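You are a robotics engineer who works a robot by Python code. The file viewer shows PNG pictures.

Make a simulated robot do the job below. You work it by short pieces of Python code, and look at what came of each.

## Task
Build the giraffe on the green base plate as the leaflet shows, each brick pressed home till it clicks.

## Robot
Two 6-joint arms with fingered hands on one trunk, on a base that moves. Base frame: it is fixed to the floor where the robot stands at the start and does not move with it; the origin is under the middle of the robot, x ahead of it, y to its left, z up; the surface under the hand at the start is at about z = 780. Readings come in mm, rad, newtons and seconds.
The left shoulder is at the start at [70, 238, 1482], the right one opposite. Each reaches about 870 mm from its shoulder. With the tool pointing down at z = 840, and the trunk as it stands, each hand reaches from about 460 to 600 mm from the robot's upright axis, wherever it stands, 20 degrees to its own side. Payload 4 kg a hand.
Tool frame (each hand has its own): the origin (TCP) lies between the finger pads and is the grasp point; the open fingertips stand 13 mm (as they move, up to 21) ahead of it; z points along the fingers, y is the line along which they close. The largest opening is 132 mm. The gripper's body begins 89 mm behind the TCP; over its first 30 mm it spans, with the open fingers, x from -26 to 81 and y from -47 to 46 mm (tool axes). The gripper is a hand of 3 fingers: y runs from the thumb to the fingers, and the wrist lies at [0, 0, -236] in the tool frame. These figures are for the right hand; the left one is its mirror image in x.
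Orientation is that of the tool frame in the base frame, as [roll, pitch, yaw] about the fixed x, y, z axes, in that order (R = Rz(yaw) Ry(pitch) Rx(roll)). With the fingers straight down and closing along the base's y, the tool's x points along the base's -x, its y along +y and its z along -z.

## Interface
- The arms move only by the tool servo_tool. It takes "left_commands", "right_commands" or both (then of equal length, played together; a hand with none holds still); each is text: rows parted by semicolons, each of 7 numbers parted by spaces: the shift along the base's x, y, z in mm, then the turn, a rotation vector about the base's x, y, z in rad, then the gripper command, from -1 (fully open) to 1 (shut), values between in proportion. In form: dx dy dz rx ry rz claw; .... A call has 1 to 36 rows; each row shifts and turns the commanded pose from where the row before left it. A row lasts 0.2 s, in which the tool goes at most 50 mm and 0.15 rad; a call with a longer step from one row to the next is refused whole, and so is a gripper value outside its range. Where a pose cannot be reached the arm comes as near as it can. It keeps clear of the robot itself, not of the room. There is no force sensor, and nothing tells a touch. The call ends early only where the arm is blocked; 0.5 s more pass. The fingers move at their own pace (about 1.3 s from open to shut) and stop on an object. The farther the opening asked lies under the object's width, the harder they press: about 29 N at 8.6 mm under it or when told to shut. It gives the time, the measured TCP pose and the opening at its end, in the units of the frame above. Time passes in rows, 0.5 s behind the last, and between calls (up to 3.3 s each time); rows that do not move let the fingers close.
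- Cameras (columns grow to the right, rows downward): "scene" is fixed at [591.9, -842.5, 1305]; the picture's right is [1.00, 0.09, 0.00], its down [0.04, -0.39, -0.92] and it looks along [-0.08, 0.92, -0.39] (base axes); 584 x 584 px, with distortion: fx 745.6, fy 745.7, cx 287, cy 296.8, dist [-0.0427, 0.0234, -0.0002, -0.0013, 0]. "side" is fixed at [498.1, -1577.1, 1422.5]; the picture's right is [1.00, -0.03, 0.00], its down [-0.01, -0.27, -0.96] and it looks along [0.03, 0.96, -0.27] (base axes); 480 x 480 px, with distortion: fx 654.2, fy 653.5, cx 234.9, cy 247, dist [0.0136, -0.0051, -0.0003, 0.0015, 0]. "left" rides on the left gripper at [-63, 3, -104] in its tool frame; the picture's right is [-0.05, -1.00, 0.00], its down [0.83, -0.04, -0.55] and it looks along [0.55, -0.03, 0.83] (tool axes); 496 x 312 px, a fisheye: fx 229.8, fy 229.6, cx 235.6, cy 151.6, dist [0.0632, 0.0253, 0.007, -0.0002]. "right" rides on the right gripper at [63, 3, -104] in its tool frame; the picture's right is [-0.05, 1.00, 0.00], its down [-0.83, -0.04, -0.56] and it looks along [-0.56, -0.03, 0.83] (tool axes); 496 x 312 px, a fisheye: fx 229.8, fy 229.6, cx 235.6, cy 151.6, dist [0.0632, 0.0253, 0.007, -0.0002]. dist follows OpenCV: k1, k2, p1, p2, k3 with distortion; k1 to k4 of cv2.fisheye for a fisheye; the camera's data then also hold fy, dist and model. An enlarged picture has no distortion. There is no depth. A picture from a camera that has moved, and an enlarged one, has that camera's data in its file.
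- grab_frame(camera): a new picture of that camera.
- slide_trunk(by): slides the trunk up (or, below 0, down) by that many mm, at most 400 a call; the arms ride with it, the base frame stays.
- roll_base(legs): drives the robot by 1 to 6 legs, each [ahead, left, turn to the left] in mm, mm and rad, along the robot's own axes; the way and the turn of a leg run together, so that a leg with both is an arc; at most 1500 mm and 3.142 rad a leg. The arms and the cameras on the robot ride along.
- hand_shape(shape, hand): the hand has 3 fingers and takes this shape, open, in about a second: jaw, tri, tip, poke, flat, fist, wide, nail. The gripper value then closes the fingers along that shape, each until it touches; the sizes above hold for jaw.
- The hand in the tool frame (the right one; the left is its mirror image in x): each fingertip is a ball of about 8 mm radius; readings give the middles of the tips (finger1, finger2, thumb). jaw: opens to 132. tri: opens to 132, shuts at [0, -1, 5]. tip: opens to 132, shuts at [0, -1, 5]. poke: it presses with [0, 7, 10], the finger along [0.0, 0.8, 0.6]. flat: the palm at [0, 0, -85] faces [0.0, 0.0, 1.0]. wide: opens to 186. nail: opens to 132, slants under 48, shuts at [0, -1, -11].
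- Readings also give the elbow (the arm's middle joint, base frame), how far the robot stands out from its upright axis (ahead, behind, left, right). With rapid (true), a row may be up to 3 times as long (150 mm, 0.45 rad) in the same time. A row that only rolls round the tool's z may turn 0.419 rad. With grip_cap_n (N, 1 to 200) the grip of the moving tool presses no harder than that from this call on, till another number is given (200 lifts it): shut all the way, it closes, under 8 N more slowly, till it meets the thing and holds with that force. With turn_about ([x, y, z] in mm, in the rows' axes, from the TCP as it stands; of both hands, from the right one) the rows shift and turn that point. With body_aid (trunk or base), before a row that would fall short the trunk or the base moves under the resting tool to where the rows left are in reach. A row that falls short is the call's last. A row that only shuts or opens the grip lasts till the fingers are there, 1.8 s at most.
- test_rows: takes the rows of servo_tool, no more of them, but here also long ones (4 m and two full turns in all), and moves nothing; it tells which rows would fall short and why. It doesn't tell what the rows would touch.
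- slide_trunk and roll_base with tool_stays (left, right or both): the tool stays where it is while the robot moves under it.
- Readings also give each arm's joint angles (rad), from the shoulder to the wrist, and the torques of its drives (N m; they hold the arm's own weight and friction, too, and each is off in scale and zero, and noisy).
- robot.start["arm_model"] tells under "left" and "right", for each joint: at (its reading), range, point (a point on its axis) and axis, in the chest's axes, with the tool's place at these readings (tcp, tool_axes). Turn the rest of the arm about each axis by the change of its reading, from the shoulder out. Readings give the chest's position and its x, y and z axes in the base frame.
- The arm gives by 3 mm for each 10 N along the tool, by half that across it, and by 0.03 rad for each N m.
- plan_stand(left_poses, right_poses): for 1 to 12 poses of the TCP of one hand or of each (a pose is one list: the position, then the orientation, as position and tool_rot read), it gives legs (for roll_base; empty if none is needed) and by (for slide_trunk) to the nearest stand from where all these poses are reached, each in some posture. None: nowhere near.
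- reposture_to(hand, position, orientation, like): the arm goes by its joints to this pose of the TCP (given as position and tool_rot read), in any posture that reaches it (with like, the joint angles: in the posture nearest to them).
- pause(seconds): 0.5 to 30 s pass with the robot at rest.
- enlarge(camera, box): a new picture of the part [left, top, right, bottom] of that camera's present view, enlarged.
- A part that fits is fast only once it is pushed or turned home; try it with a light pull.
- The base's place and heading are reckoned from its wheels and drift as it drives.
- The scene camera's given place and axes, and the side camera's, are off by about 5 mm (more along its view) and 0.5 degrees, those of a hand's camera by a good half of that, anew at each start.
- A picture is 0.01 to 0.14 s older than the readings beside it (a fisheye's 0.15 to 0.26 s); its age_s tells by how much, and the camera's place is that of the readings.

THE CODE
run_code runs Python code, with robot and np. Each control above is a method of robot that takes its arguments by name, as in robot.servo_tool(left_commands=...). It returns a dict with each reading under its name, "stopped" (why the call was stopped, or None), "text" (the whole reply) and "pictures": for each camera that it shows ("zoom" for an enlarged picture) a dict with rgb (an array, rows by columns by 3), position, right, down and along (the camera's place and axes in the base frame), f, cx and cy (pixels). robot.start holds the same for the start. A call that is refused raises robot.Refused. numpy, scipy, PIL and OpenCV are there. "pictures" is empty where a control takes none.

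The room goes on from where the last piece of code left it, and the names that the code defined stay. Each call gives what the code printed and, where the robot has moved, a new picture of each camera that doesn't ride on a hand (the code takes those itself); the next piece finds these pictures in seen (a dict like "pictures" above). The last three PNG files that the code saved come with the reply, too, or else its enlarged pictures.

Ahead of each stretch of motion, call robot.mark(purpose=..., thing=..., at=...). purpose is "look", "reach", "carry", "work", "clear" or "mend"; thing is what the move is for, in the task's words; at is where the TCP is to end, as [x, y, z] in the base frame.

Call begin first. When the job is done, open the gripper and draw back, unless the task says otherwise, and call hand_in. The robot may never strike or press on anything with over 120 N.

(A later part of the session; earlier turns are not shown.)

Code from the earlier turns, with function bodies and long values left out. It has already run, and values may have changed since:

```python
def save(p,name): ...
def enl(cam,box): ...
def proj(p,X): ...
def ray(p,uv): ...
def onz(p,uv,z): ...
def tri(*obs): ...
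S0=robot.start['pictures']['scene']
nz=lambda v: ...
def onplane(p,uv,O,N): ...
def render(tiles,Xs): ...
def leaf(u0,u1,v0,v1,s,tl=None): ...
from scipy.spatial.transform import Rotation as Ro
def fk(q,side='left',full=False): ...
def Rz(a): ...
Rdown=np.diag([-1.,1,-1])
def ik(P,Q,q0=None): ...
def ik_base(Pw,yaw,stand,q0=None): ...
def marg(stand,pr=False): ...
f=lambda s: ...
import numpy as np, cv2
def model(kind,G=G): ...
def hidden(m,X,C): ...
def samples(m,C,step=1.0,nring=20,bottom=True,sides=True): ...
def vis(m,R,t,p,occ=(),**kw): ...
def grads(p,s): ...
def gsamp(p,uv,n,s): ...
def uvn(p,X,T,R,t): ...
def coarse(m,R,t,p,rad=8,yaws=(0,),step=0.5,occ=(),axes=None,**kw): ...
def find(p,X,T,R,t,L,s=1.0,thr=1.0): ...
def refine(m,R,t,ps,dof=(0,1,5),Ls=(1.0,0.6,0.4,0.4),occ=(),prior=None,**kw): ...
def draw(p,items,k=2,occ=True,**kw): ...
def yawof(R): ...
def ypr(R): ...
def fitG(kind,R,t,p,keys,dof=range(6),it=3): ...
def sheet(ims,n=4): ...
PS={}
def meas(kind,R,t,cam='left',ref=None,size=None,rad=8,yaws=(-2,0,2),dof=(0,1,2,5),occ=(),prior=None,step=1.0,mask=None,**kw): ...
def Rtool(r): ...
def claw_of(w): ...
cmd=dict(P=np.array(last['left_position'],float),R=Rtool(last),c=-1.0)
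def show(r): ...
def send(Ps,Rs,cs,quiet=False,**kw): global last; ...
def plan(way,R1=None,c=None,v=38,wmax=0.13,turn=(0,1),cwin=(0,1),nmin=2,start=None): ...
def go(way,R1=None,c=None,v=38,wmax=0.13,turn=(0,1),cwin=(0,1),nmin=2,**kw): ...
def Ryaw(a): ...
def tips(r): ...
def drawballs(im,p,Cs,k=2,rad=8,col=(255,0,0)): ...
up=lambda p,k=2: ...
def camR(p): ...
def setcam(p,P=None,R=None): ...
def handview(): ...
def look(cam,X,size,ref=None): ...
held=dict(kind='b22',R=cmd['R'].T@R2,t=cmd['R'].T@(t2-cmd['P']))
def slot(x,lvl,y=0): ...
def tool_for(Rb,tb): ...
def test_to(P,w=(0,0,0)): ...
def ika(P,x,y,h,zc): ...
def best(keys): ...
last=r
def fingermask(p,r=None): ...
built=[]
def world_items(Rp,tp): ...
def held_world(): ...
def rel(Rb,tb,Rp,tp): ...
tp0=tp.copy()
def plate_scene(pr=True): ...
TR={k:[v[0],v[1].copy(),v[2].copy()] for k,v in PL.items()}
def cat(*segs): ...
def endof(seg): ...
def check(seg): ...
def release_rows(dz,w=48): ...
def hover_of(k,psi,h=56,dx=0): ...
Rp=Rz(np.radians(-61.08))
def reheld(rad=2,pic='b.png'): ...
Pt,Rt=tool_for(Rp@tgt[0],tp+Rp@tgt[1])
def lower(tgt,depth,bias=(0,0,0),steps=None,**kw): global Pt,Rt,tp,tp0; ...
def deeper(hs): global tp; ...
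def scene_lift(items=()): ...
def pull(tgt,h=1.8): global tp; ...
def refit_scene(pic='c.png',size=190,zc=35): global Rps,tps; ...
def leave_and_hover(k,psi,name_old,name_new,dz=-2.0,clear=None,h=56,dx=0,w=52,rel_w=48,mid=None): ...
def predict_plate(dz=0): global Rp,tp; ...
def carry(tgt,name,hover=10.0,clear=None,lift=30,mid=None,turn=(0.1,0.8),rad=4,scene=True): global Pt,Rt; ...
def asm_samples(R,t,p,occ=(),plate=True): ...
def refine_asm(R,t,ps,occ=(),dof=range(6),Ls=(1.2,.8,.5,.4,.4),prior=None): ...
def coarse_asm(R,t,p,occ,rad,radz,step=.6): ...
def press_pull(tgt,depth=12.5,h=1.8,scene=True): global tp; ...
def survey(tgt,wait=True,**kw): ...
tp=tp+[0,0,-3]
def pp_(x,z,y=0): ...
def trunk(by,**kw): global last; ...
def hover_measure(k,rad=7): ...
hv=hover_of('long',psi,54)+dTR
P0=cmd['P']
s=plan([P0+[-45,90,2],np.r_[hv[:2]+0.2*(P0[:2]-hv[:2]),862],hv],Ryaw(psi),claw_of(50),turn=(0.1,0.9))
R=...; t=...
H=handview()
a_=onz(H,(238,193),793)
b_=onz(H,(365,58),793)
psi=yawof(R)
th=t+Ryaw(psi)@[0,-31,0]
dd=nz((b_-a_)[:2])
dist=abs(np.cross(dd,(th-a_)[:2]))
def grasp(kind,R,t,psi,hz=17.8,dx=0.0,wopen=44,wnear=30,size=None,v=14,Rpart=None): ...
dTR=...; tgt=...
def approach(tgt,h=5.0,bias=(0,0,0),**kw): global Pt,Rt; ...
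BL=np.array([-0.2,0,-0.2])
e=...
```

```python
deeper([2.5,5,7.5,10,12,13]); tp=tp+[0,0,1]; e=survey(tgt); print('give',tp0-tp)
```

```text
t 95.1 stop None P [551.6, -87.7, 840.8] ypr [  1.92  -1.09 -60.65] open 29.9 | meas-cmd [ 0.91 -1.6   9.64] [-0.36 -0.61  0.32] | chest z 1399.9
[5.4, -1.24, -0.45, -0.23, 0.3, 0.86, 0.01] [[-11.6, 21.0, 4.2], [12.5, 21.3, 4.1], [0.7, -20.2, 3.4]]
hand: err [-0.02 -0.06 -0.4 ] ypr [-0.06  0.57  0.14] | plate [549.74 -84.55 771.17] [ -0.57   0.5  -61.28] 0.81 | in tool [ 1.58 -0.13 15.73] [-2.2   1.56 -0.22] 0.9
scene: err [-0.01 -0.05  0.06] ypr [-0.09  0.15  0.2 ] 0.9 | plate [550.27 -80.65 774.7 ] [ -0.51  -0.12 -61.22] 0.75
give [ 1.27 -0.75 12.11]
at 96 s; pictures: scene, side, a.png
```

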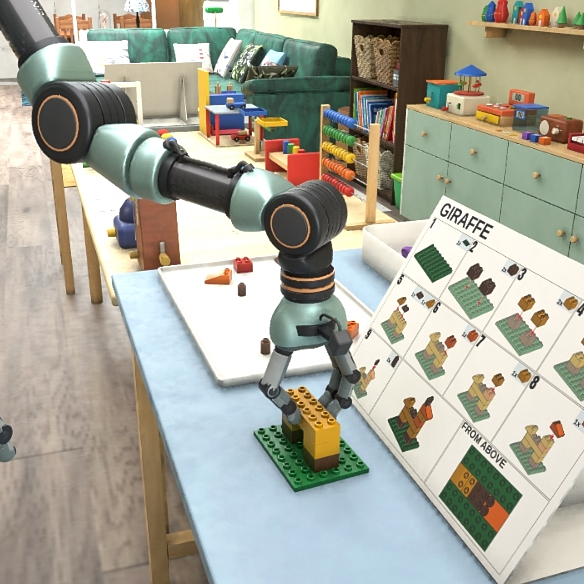

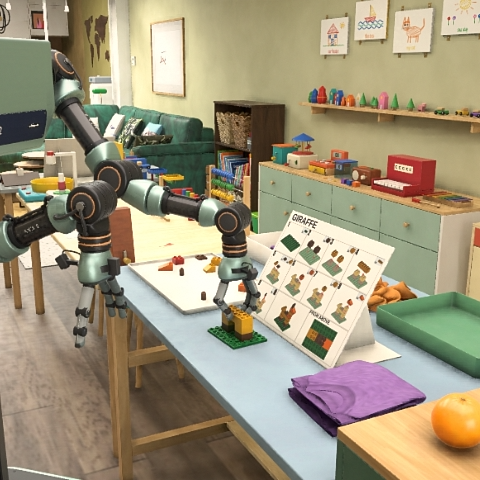

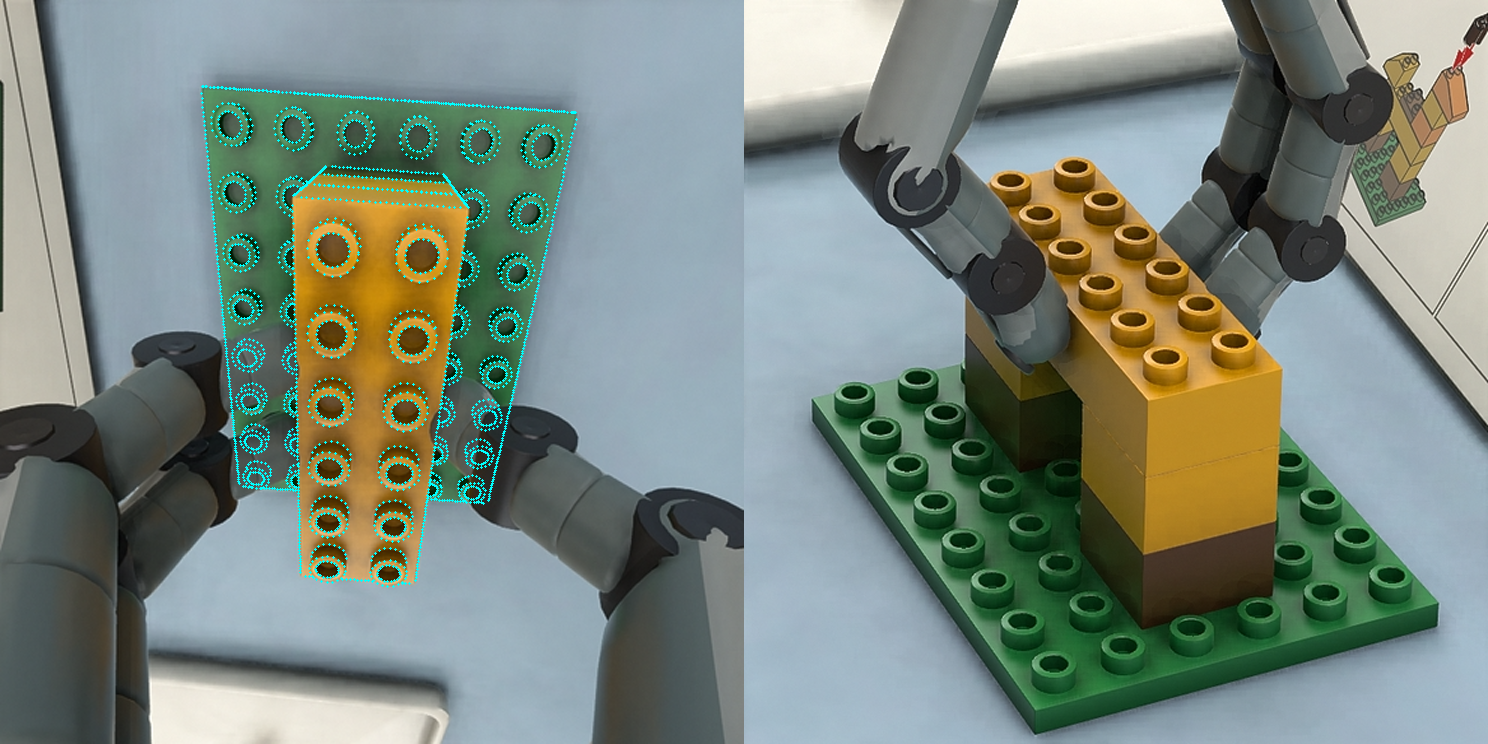

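```python
e=press_pull(tgt,depth=17,h=1.0)
```

```text
t 98.1 stop None P [550.9, -85.3, 844.8] ypr [  1.41  -0.63 -60.71] open 29.6 | meas-cmd [ 0.21  0.8  -1.36] [-0.21  0.06  0.26] | chest z 1399.0
[12.84, -2.06, -0.61, 7.55, 0.04, 0.09, -0.07]
hand: err [-0.04 -0.04 -0.3 ] ypr [-0.07  0.45  0.12] | plate [550.34 -85.61 784.77] [ -0.51  -0.44 -61.23] 0.84 | in tool [ 1.12 -0.16 17.04] [-2.15  0.49 -0.15] 0.91
plate lifted by 1.487459547697199
at 99 s; pictures: scene, side, a.png, b.png
```

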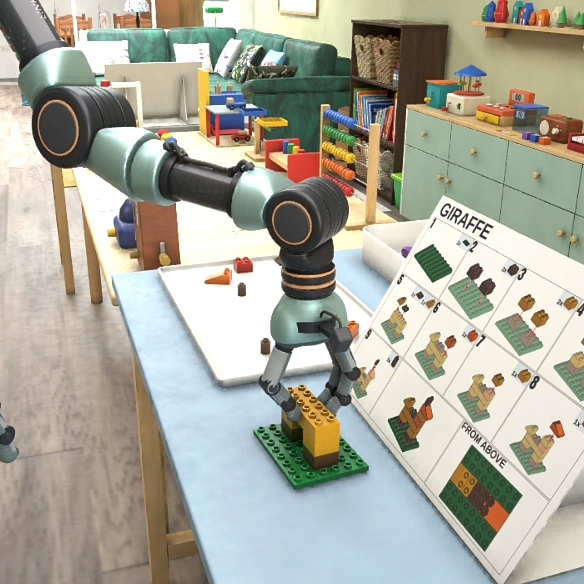

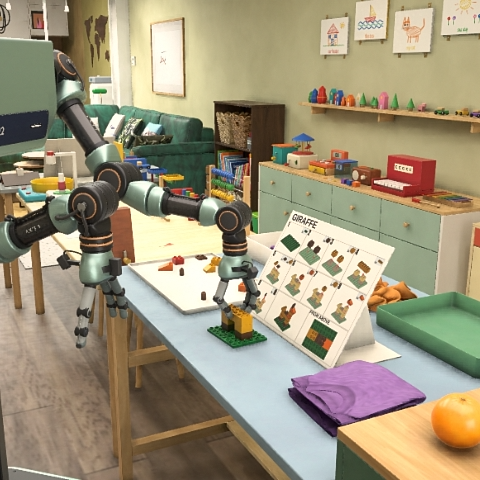

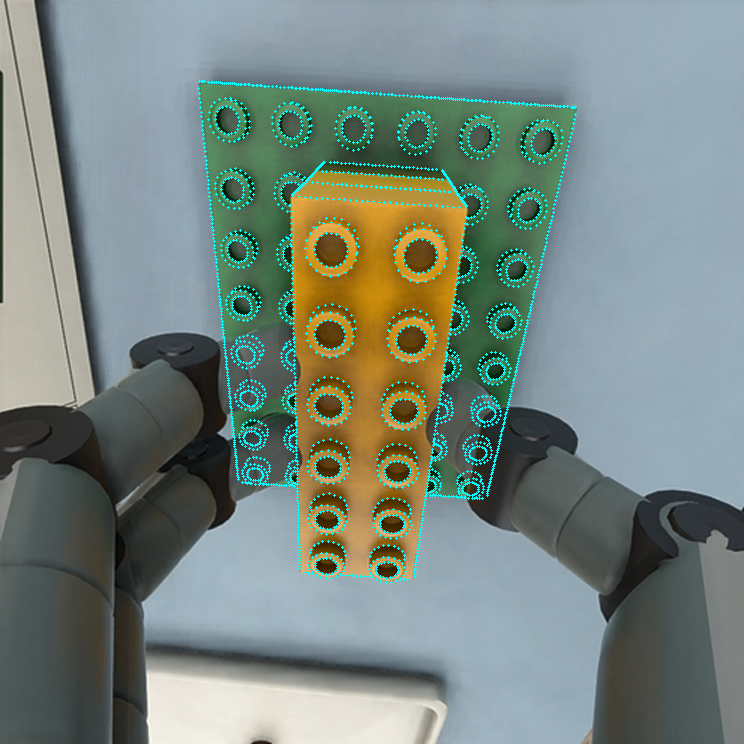

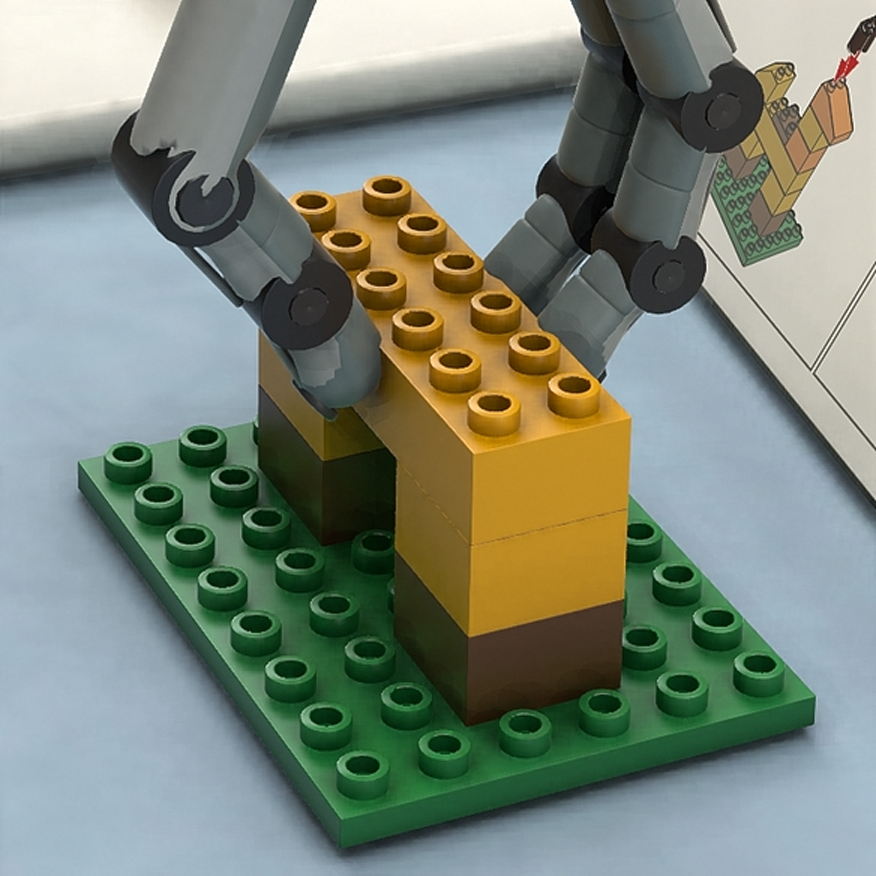

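```python
built.append(('b26',np.eye(3),slot(0,2)))
s1=release_rows(-1.4); e=endof(s1); P0=e['P']
s2=plan([P0+[0,1,26],P0+[-14,36,46]],start=e,c=-0.3,v=24)
robot.mark(purpose='clear',thing='long yellow 2x6 brick',at=list(s2[0][-1])); send(*cat(s1,s2))
psi=yawof(TR['ys'][1])+np.pi; dTR=np.array([-0.5,-4,2.3]); hv=hover_of('ys',psi,56,dx=8)+dTR
robot.mark(purpose='reach',thing='yellow slope (tail)',at=list(hv-[0,0,38]))
r=robot.hand_shape(shape='tip',hand='left'); cmd['c']=-1.0; show(r); print(r['left_fingertips'])
P0=cmd['P']; s=plan([np.r_[0.5*(P0[:2]+hv[:2]),882],np.r_[hv[:2]+0.12*(P0[:2]-hv[:2]),866],hv],Ryaw(psi),claw_of(50),turn=(0.1,0.9),cwin=(0,0.6))
if check(s):
    r=send(*s); print(r['left_fingertips']); R,t=hover_measure('ys'); refit_scene(); save(up(handview()),'b.png'); save(look('scene',PS['ys'][2]+[0,0,45],160,S0),'a.png')
```

```text
t 101.1 stop None P [536.2, -49.3, 889.4] ypr [  1.52  -0.86 -60.65] open 82.3 | meas-cmd [-0.49  0.8  -1.36] [-0.35 -0.15  0.32] | chest z 1399.9
t 102.0 stop None P [536.6, -49.3, 889.8] ypr [  1.41  -0.69 -60.71] open 130.5 | meas-cmd [-0.09  0.8  -0.96] [-0.26  0.04  0.26] | chest z 1399.9
[[-12.1, 73.2, 5.0], [11.9, 73.0, 4.7], [0.4, -75.8, 3.7]]
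t 106.9 stop None P [487.0, 429.5, 842.8] ypr [-0.15  0.   20.6 ] open 49.7 | meas-cmd [-0.19  1.34 -2.5 ] [-0.14 -0.05  0.37] | chest z 1398.1
[[-12.1, 32.6, 4.7], [11.8, 33.3, 5.2], [0.1, -34.2, 3.5]]
ys [481.88 425.49 788.65] [ 1.7  -3.91  1.65] [   0.      0.   -160.07] {'n': 301, 'inl': 0.68, 'med': 0.37, 'sd': array([0.04, 0.02, 0.09, 0.04])}
scene plate [549.62 -79.37 774.7 ] [ -0.51  -0.12 -61.11] 0.86
    b22 [-32.     0.     6.25] dx,dz [-0.03  0.49] 0.94
    b22 [32.    0.    6.25] dx,dz [0.04 0.41] 0.93
    b22 [-32.     0.    25.45] dx,dz [-0.07  0.41] 0.84
    b22 [32.    0.   25.45] dx,dz [0.05 0.29] 0.82
    b26 [ 0.    0.   44.65] dx,dz [0.04 0.12] 0.92
at 107 s; pictures: scene, side, c.png, b.png, a.png
```

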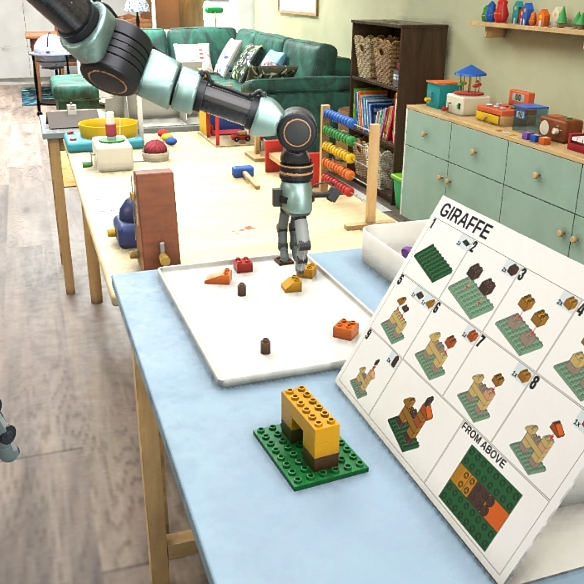

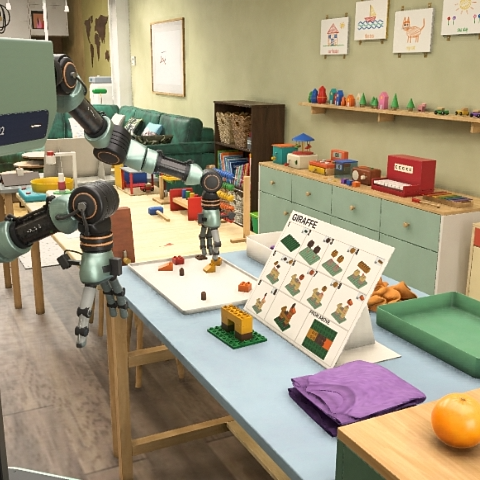

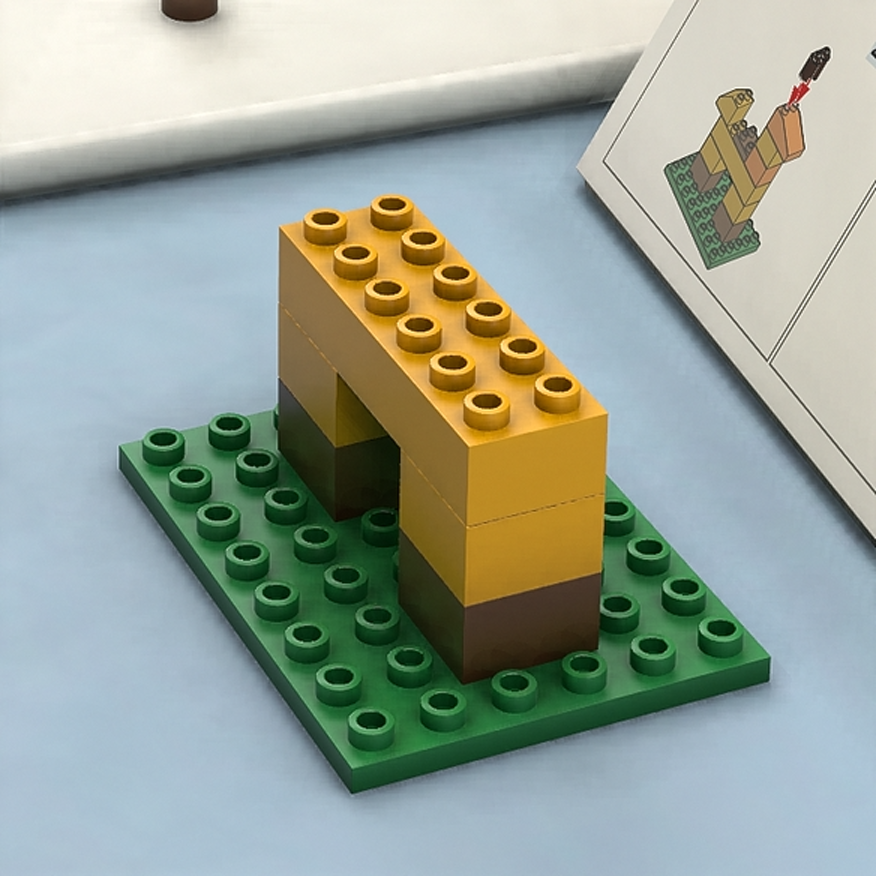

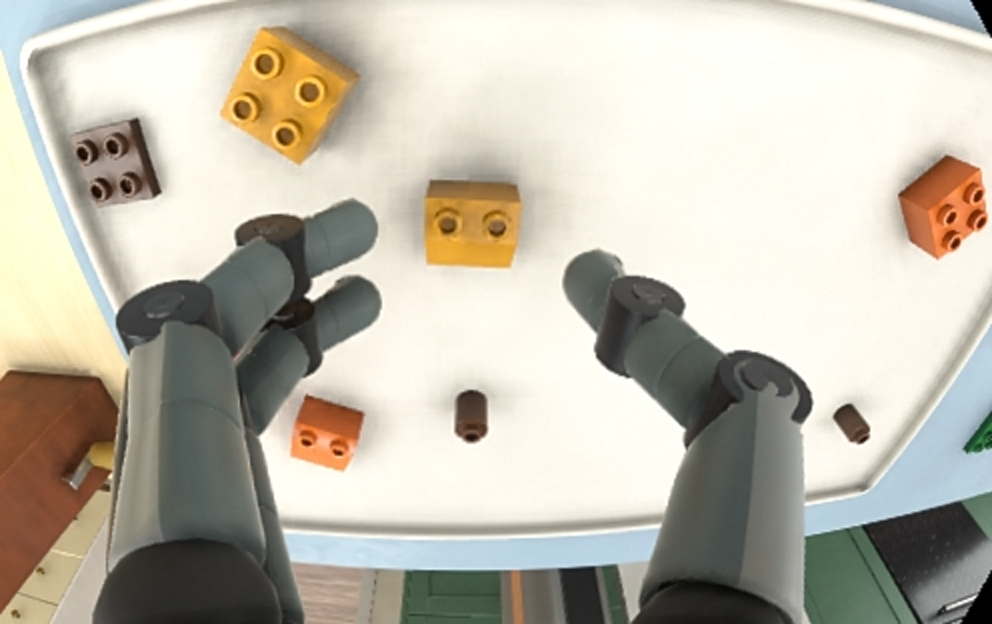

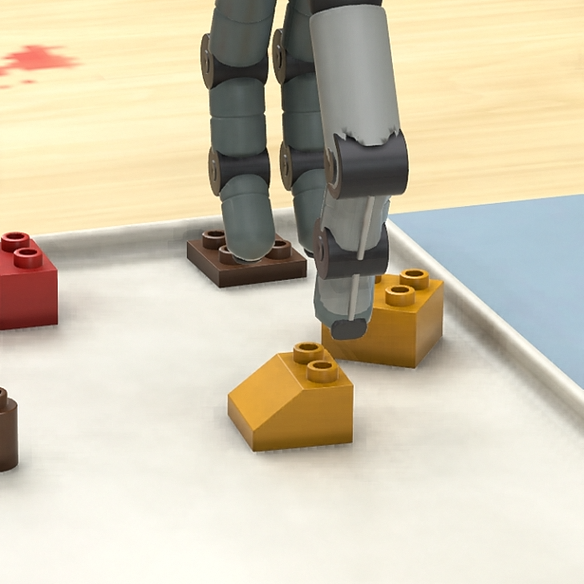

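```python
dTR=t-TR['ys'][2]; psi=yawof(R)+np.pi
r=grasp('s22',R,t,psi,hz=17.0,dx=4.3,Rpart=R)
print(ypr(Rdown@held['R']@Rz(np.pi)))
```

```text
t 110.2 stop None P [484.0, 428.9, 805.0] ypr [-0.26  0.17 20.03] open 30.7 | meas-cmd [-1.81  1.35 -0.65] [-0.31  0.07  0.1 ] | chest z 1398.1
[[-12.0, 21.4, 4.1], [11.6, 21.5, 3.8], [0.3, -20.3, 3.0]]
in tool [ 4.81  0.54 16.1 ] [   1.81   -0.94 -179.23] {'n': 284, 'inl': 0.79, 'med': 0.29, 'sd': array([0.04, 0.03, 0.06, 0.06, 0.04, 0.05])}
[-1.81  0.94  0.77]
at 110 s; pictures: scene, side, b.png
```

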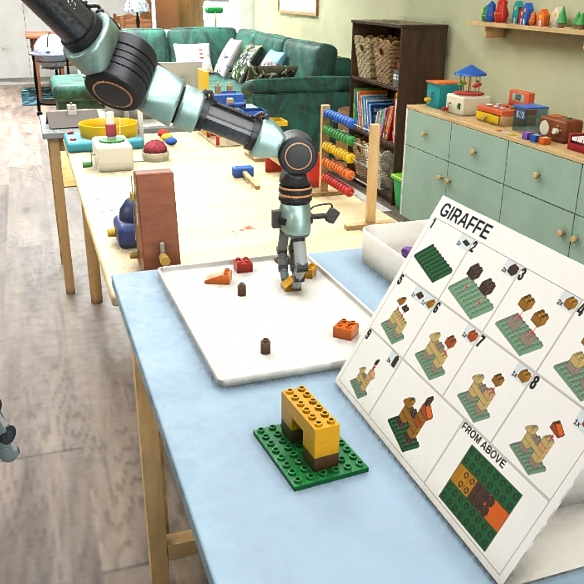

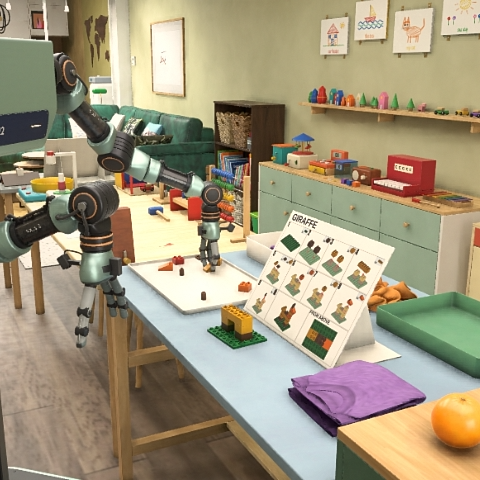

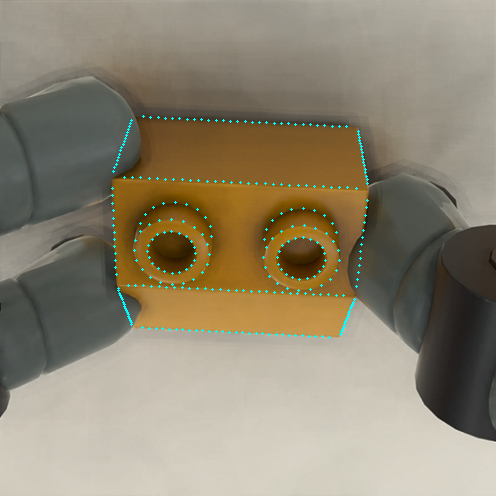

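```python
RB=Ro.from_euler('xyz',[0,0.45,0.1],degrees=True).as_matrix()
_tool_for=tool_for
def tool_for(Rb,tb): return _tool_for(Rp@RB@Rp.T@Rb,tb)
ref_h=np.array([550.6,-85.2,783.4]); ref_s=np.array([550.3,-80.2,774.7]); ref_dyaw=np.radians(0.05)
predict_plate(); tgt=(Rz(np.pi),slot(-48,3)); e=carry(tgt,'yellow slope (tail)',hover=9,mid=[(490,340,866)])
```

```text
t 115.8 stop None P [528.6, -46.4, 869.9] ypr [  1.98  -0.57 -61.57] open 30.3 | meas-cmd [ 0.78  0.28 -2.16] [-0.02 -0.2   0.18] | chest z 1399.3
[11.82, -1.66, -0.54, 6.87, 0.1, 0.09, -0.06] [[-12.0, 21.4, 4.1], [11.6, 21.5, 3.8], [-0.1, -20.9, 2.7]]
hand: err [-1.91  0.62  8.98] ypr [0.8  0.01 0.73] | plate [549.14 -85.67 782.47] [ -0.32   0.47 -61.01] 0.8 | in tool [ 5.01  0.21 16.33] [   1.32   -1.   -178.56] 0.77
scene: err [-1.96  0.52  9.8 ] ypr [0.84 0.22 0.94] 0.74 | plate [549.66 -79.28 774.7 ] [ -0.51  -0.12 -61.09] 0.79
at 116 s; pictures: scene, side, a.png
```

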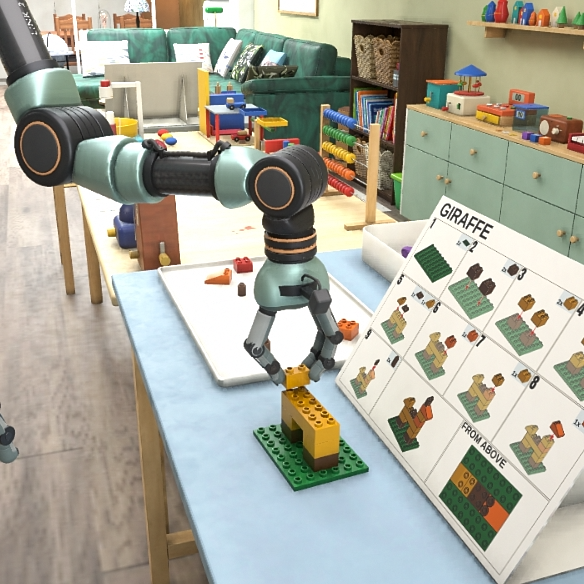

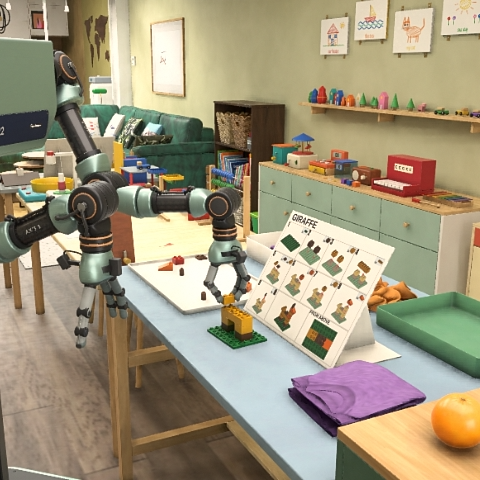

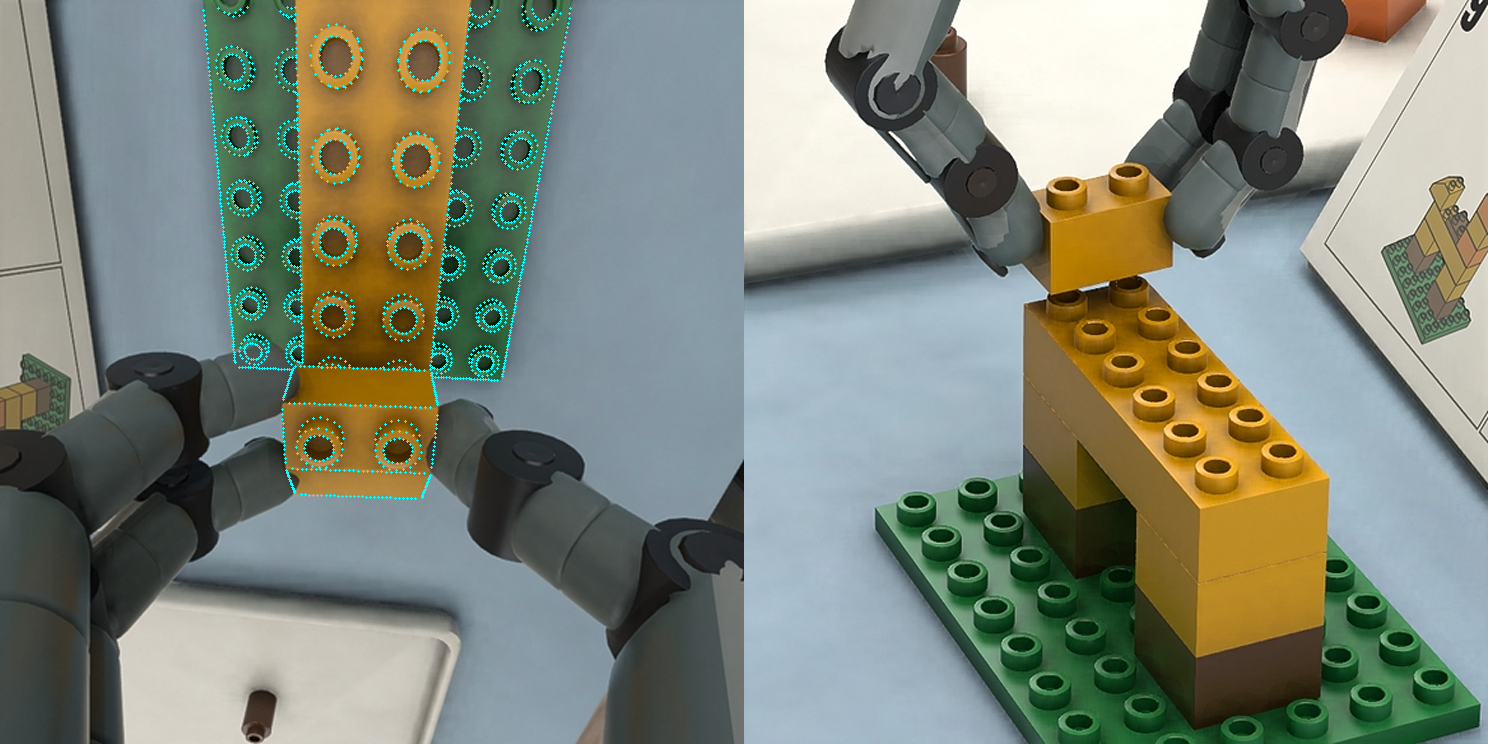

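```python
def seat(tgt,e,bias,name,light=1.0,g=0.8):
    robot.mark(purpose='work',thing='press '+name+' home',at=list(Pt))
    b=np.array(bias,float)
    e=approach(tgt,5.2,b+(1-g)*np.r_[(e[0]-b)[:2],0],pic=False)
    if np.abs((e[0]-b)[:2]).max()<1.2:
        lower(tgt,light,bias=b+(1-g)*np.r_[(e[0]-b)[:2],0],steps=[4.6,3,1,-light] if light>-1 else [4.6,3,-light]); e=survey(tgt); print('give',tp0-tp)
    return e
e=seat(tgt,e,(-0.2,0,-0.2),'yellow slope (tail)',light=0)
```

```text
t 117.0 stop None P [527.0, -46.0, 866.8] ypr [  1.07  -0.11 -62.03] open 30.3 | meas-cmd [-1.17  2.09 -1.25] [-0.02 -0.09  0.35] | chest z 1399.3
hand: err [-1.55 -0.12  4.65] ypr [-0.12  0.5   0.22] | plate [549.91 -86.42 782.83] [ -0.17   0.42 -61.13] 0.82 | in tool [ 5.01  0.23 16.36] [   1.29   -1.   -178.56] 0.75
scene: err [-1.54 -0.12  5.44] ypr [0.02 0.85 0.48] 0.8 | plate [549.66 -79.29 774.7 ] [ -0.51  -0.12 -61.1 ] 0.79
at 118 s; pictures: scene, side, 416_zoom.png, 417_zoom.png, 418_zoom.png
```

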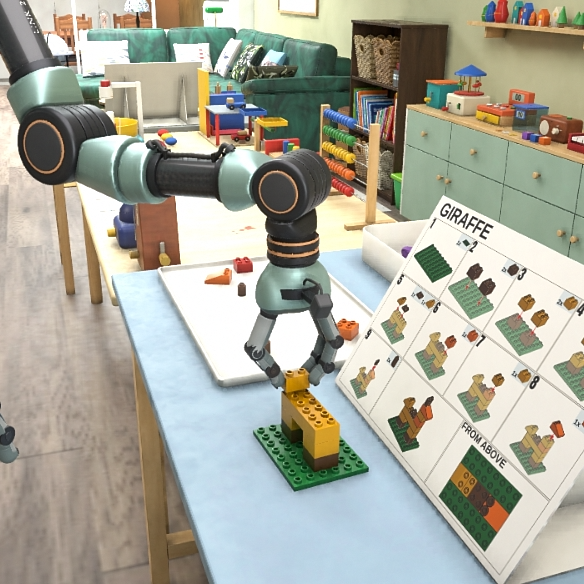

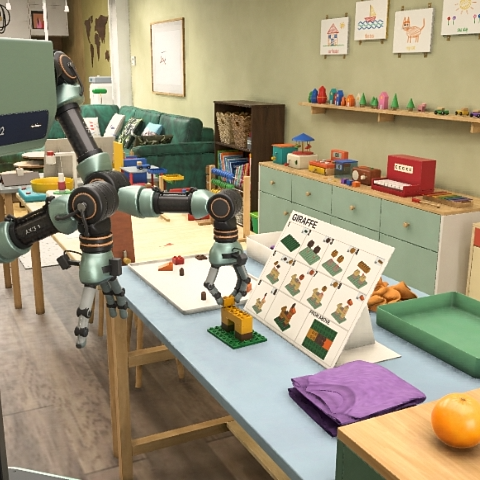

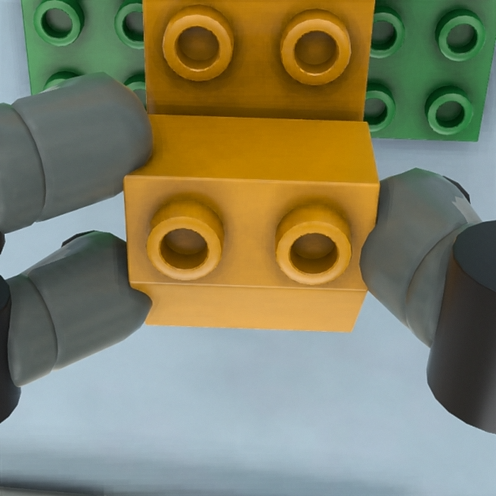

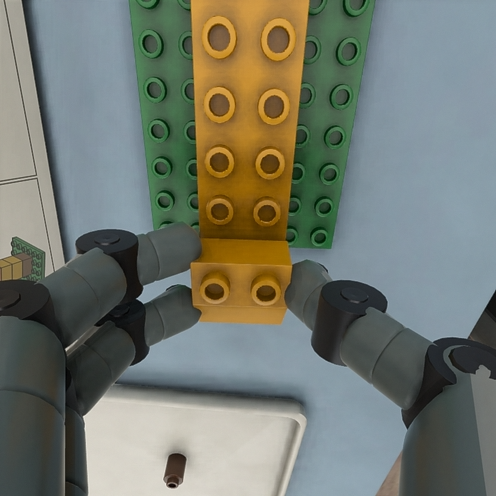

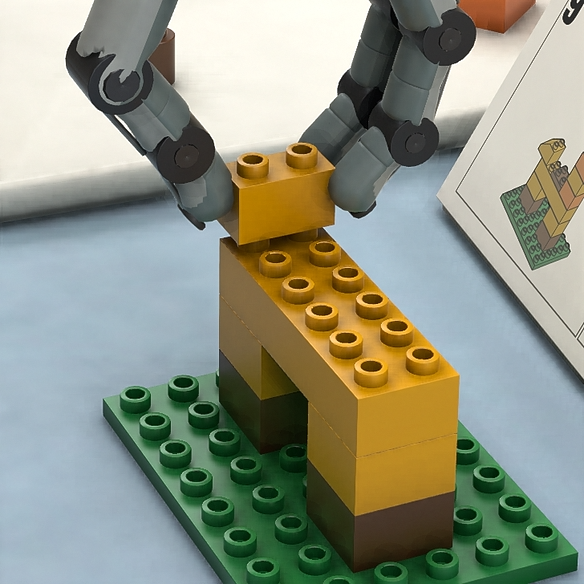

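```python
def touch(tgt,e,bias,hs=(4.6,3.2,1.8),g=1.0):
    """pure shift to the target, then down to a light touch"""
    global Pt,Rt,tp0,tp
    d=-(e[0]-np.array(bias,float)); Pt=cmd['P']+Rp@(d*[g,g,1]); Pt[:2]=cmd['P'][:2]+(Rp@np.r_[g*d[:2],0])[:2]; Rt=cmd['R']; tp0=tp.copy()
    r=send([Pt+[0,0,h] for h in hs],[Rt]*len(hs),[cmd['c']]*len(hs)); print(r['left_joint torques'])
    tp=tp-[0,0,max(0,3-hs[-1])]; e=survey(tgt); print('give',tp0-tp); return e
e=touch(tgt,e,(-0.2,0,-0.4),hs=(4.8,4.4,3,1.6))
```

```text
t 118.8 stop None P [528.4, -48.7, 865.2] ypr [  1.12  -0.29 -61.97] open 30.2 | meas-cmd [-0.53  0.51  0.61] [-0.15 -0.22  0.4 ] | chest z 1399.3
[10.58, -1.49, -0.49, 5.63, 0.02, 0.02, -0.04]
hand: err [0.54 0.12 3.55] ypr [0.34 0.49 0.48] | plate [549.14 -85.72 780.73] [ -0.27   0.51 -61.13] 0.81 | in tool [ 5.15  0.13 16.05] [   0.93   -1.08 -178.3 ] 0.73
scene: err [0.51 0.06 4.36] ypr [0.47 0.89 0.97] 0.83 | plate [549.67 -79.29 774.7 ] [ -0.51  -0.12 -61.1 ] 0.79
give [ 0.76 -0.69  2.1 ]
at 119 s; pictures: scene, side, a.png
```

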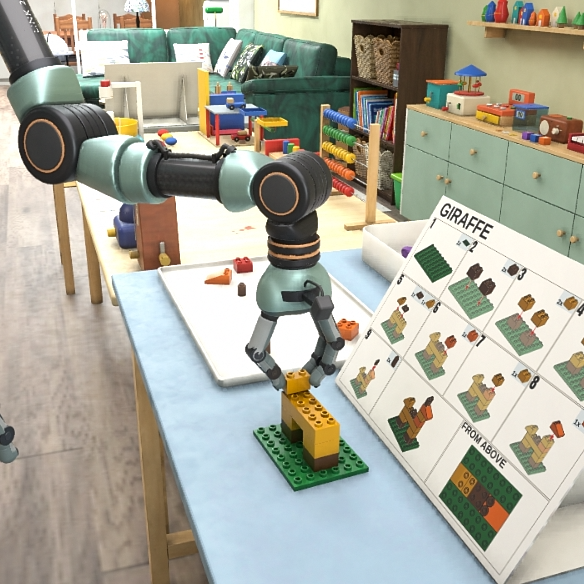

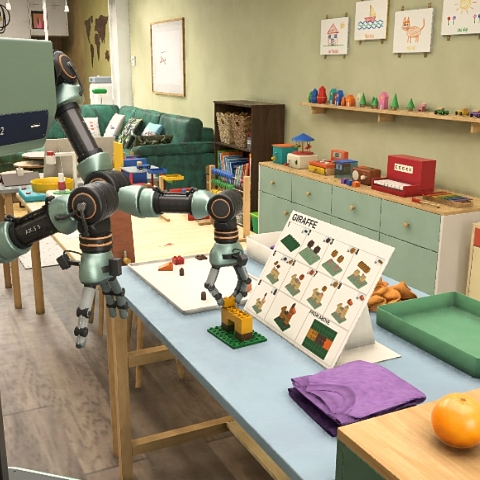

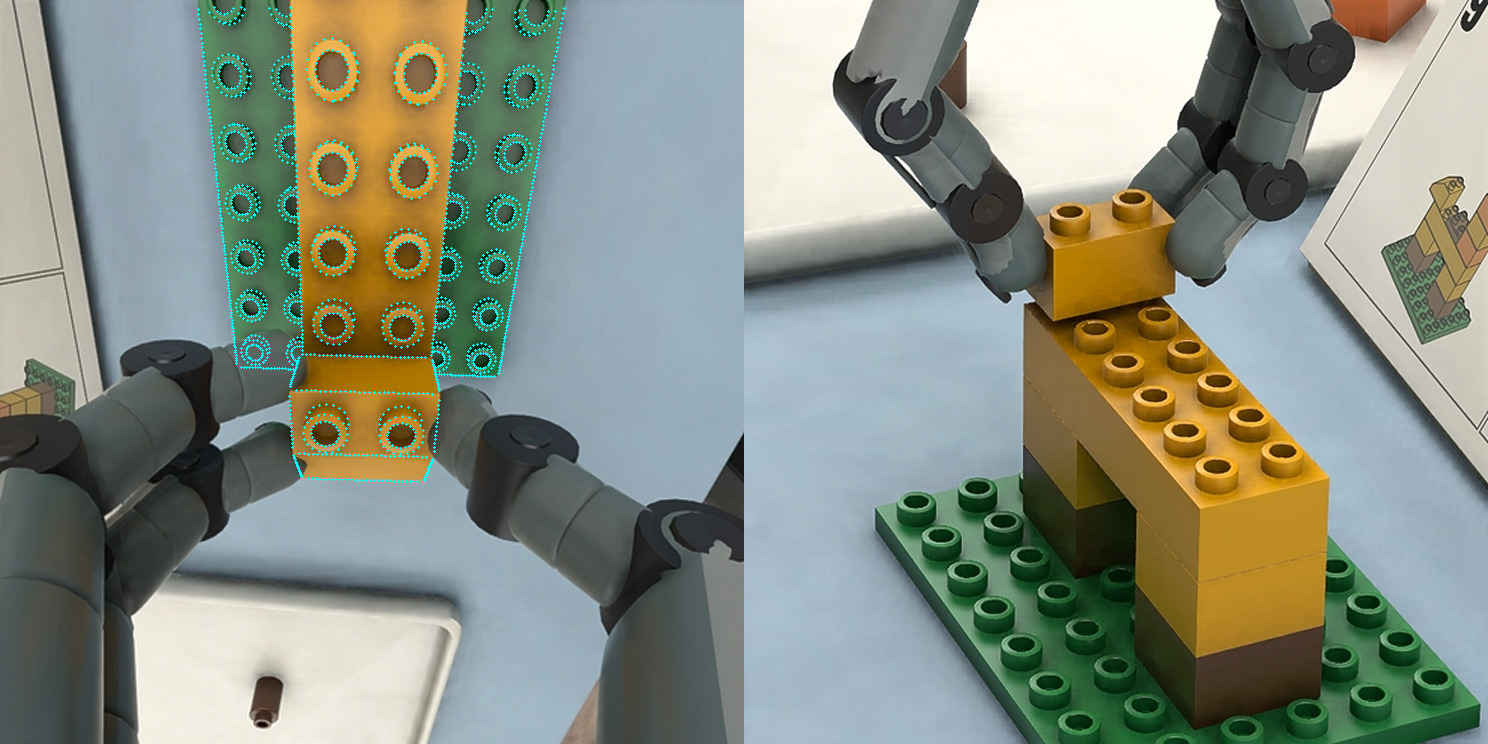

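```python
def slide_in(tgt,d,up=1.2,down=3.5,dyaw=0):
    global tp
    P_=cmd['P']; d=Rp@np.r_[d,0]; R_=Rz(np.radians(dyaw))@cmd['R']
    r=send([P_+d*.5+[0,0,up],P_+d+[0,0,up],P_+d+[0,0,up-down/2],P_+d+[0,0,up-down]],[R_]*4,[cmd['c']]*4); print(r['left_joint torques'])
    tp=tp+[0,0,(up-down)*0.7]; e=survey(tgt); print('give',tp0-tp); return e
e=slide_in(tgt,(-0.7,-0.1),dyaw=-0.4)
```

```text
t 120.4 stop None P [527.9, -48.0, 863.1] ypr [  1.29  -0.23 -62.49] open 29.8 | meas-cmd [-0.6   0.65  0.8 ] [-0.02 -0.34  0.29] | chest z 1399.3
[9.97, -1.36, -0.42, 4.75, 0.09, 0.06, -0.05]
hand: err [-0.66  0.04  1.95] ypr [ 0.45 -0.13 -0.02] | plate [549.49 -86.1  780.04] [ -0.33   0.57 -60.9 ] 0.81 | in tool [ 5.1   0.1  15.98] [   0.87   -0.52 -178.15] 0.8
scene: err [-0.66  0.03  2.66] ypr [0.59 0.05 0.29] 0.79 | plate [549.75 -79.87 774.7 ] [ -0.51  -0.12 -60.96] 0.79
give [ 0.41 -0.32  2.79]
at 121 s; pictures: scene, side, a.png
```

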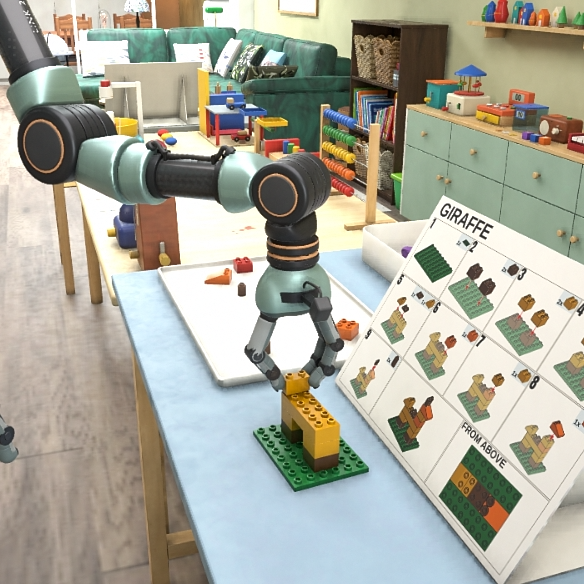

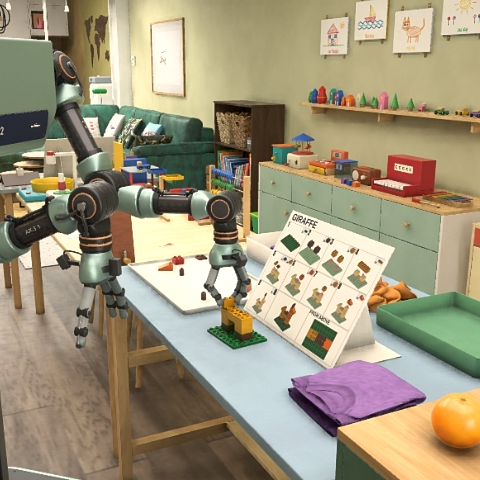

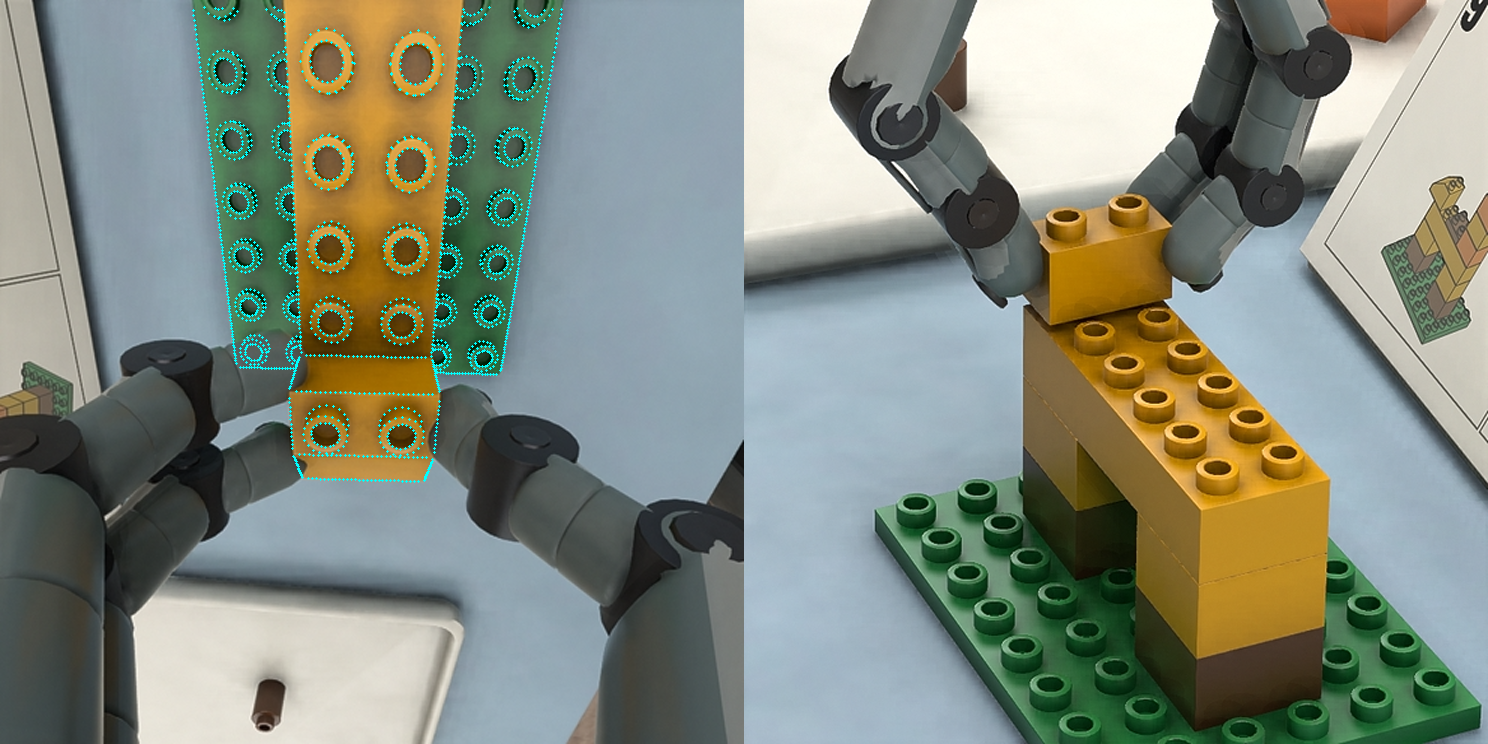

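```python
deeper([2,4,6,7.5]); e=survey(tgt); print('give',tp0-tp)
```

```text
t 121.9 stop None P [528.1, -48.7, 861.5] ypr [  1.41  -0.46 -62.6 ] open 30.2 | meas-cmd [-0.4  -0.05  6.7 ] [-0.17 -0.55  0.18] | chest z 1399.2
[6.87, -1.08, -0.42, 1.89, 0.21, 0.29, 0.01] [[-12.0, 21.4, 4.1], [12.2, 21.0, 3.7], [0.0, -19.8, 3.5]]
hand: err [-0.77 -0.04 -0.69] ypr [-0.02  0.3   0.1 ] | plate [549.34 -85.89 775.7 ] [ -0.41   0.61 -60.89] 0.81 | in tool [ 5.45  0.06 15.43] [   1.43   -1.   -178.04] 0.7
scene: err [-0.74  0.01 -0.2 ] ypr [-0.07 -0.15  0.74] 0.79 | plate [549.75 -79.88 774.7 ] [ -0.51  -0.12 -60.96] 0.8
give [ 0.56 -0.53  7.13]
at 122 s; pictures: scene, side, a.png
```

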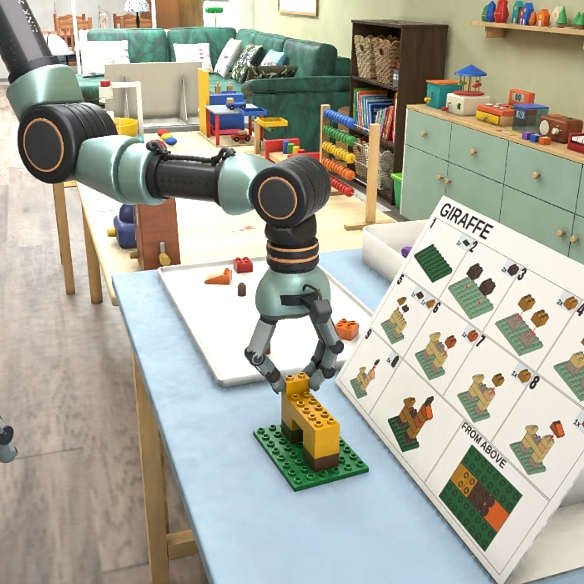

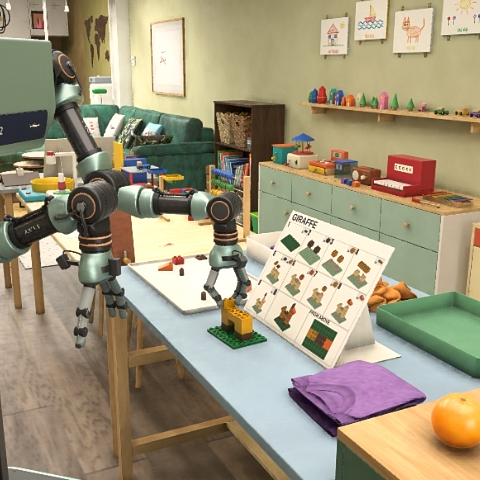

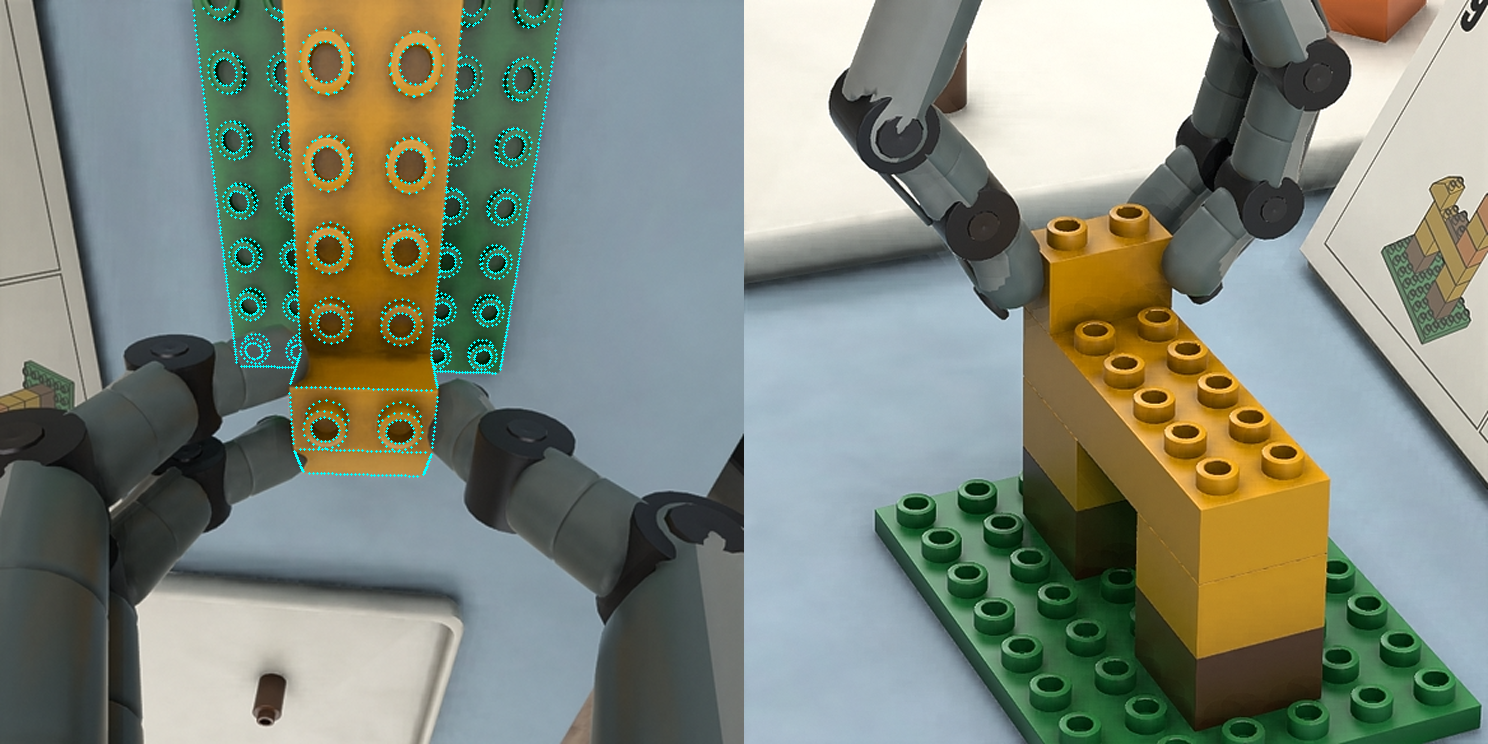

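```python
e=press_pull(tgt,depth=10.5,h=0.8)
```

```text
t 124.1 stop None P [528.7, -48.1, 861.4] ypr [  1.12  -0.17 -62.72] open 30.1 | meas-cmd [ 0.2   0.55 -2.39] [-0.05 -0.16  0.06] | chest z 1398.5
[11.24, -1.74, -0.5, 7.39, 0.06, 0.03, 0.02]
hand: err [-0.74 -0.02 -0.6 ] ypr [-0.14  0.47  0.13] | plate [549.9  -85.84 783.53] [ -0.22   0.45 -60.76] 0.82 | in tool [ 5.38  0.25 16.64] [   1.36   -1.   -177.87] 0.7
plate lifted by 0.6952858859491471
at 125 s; pictures: scene, side, a.png, b.png
```

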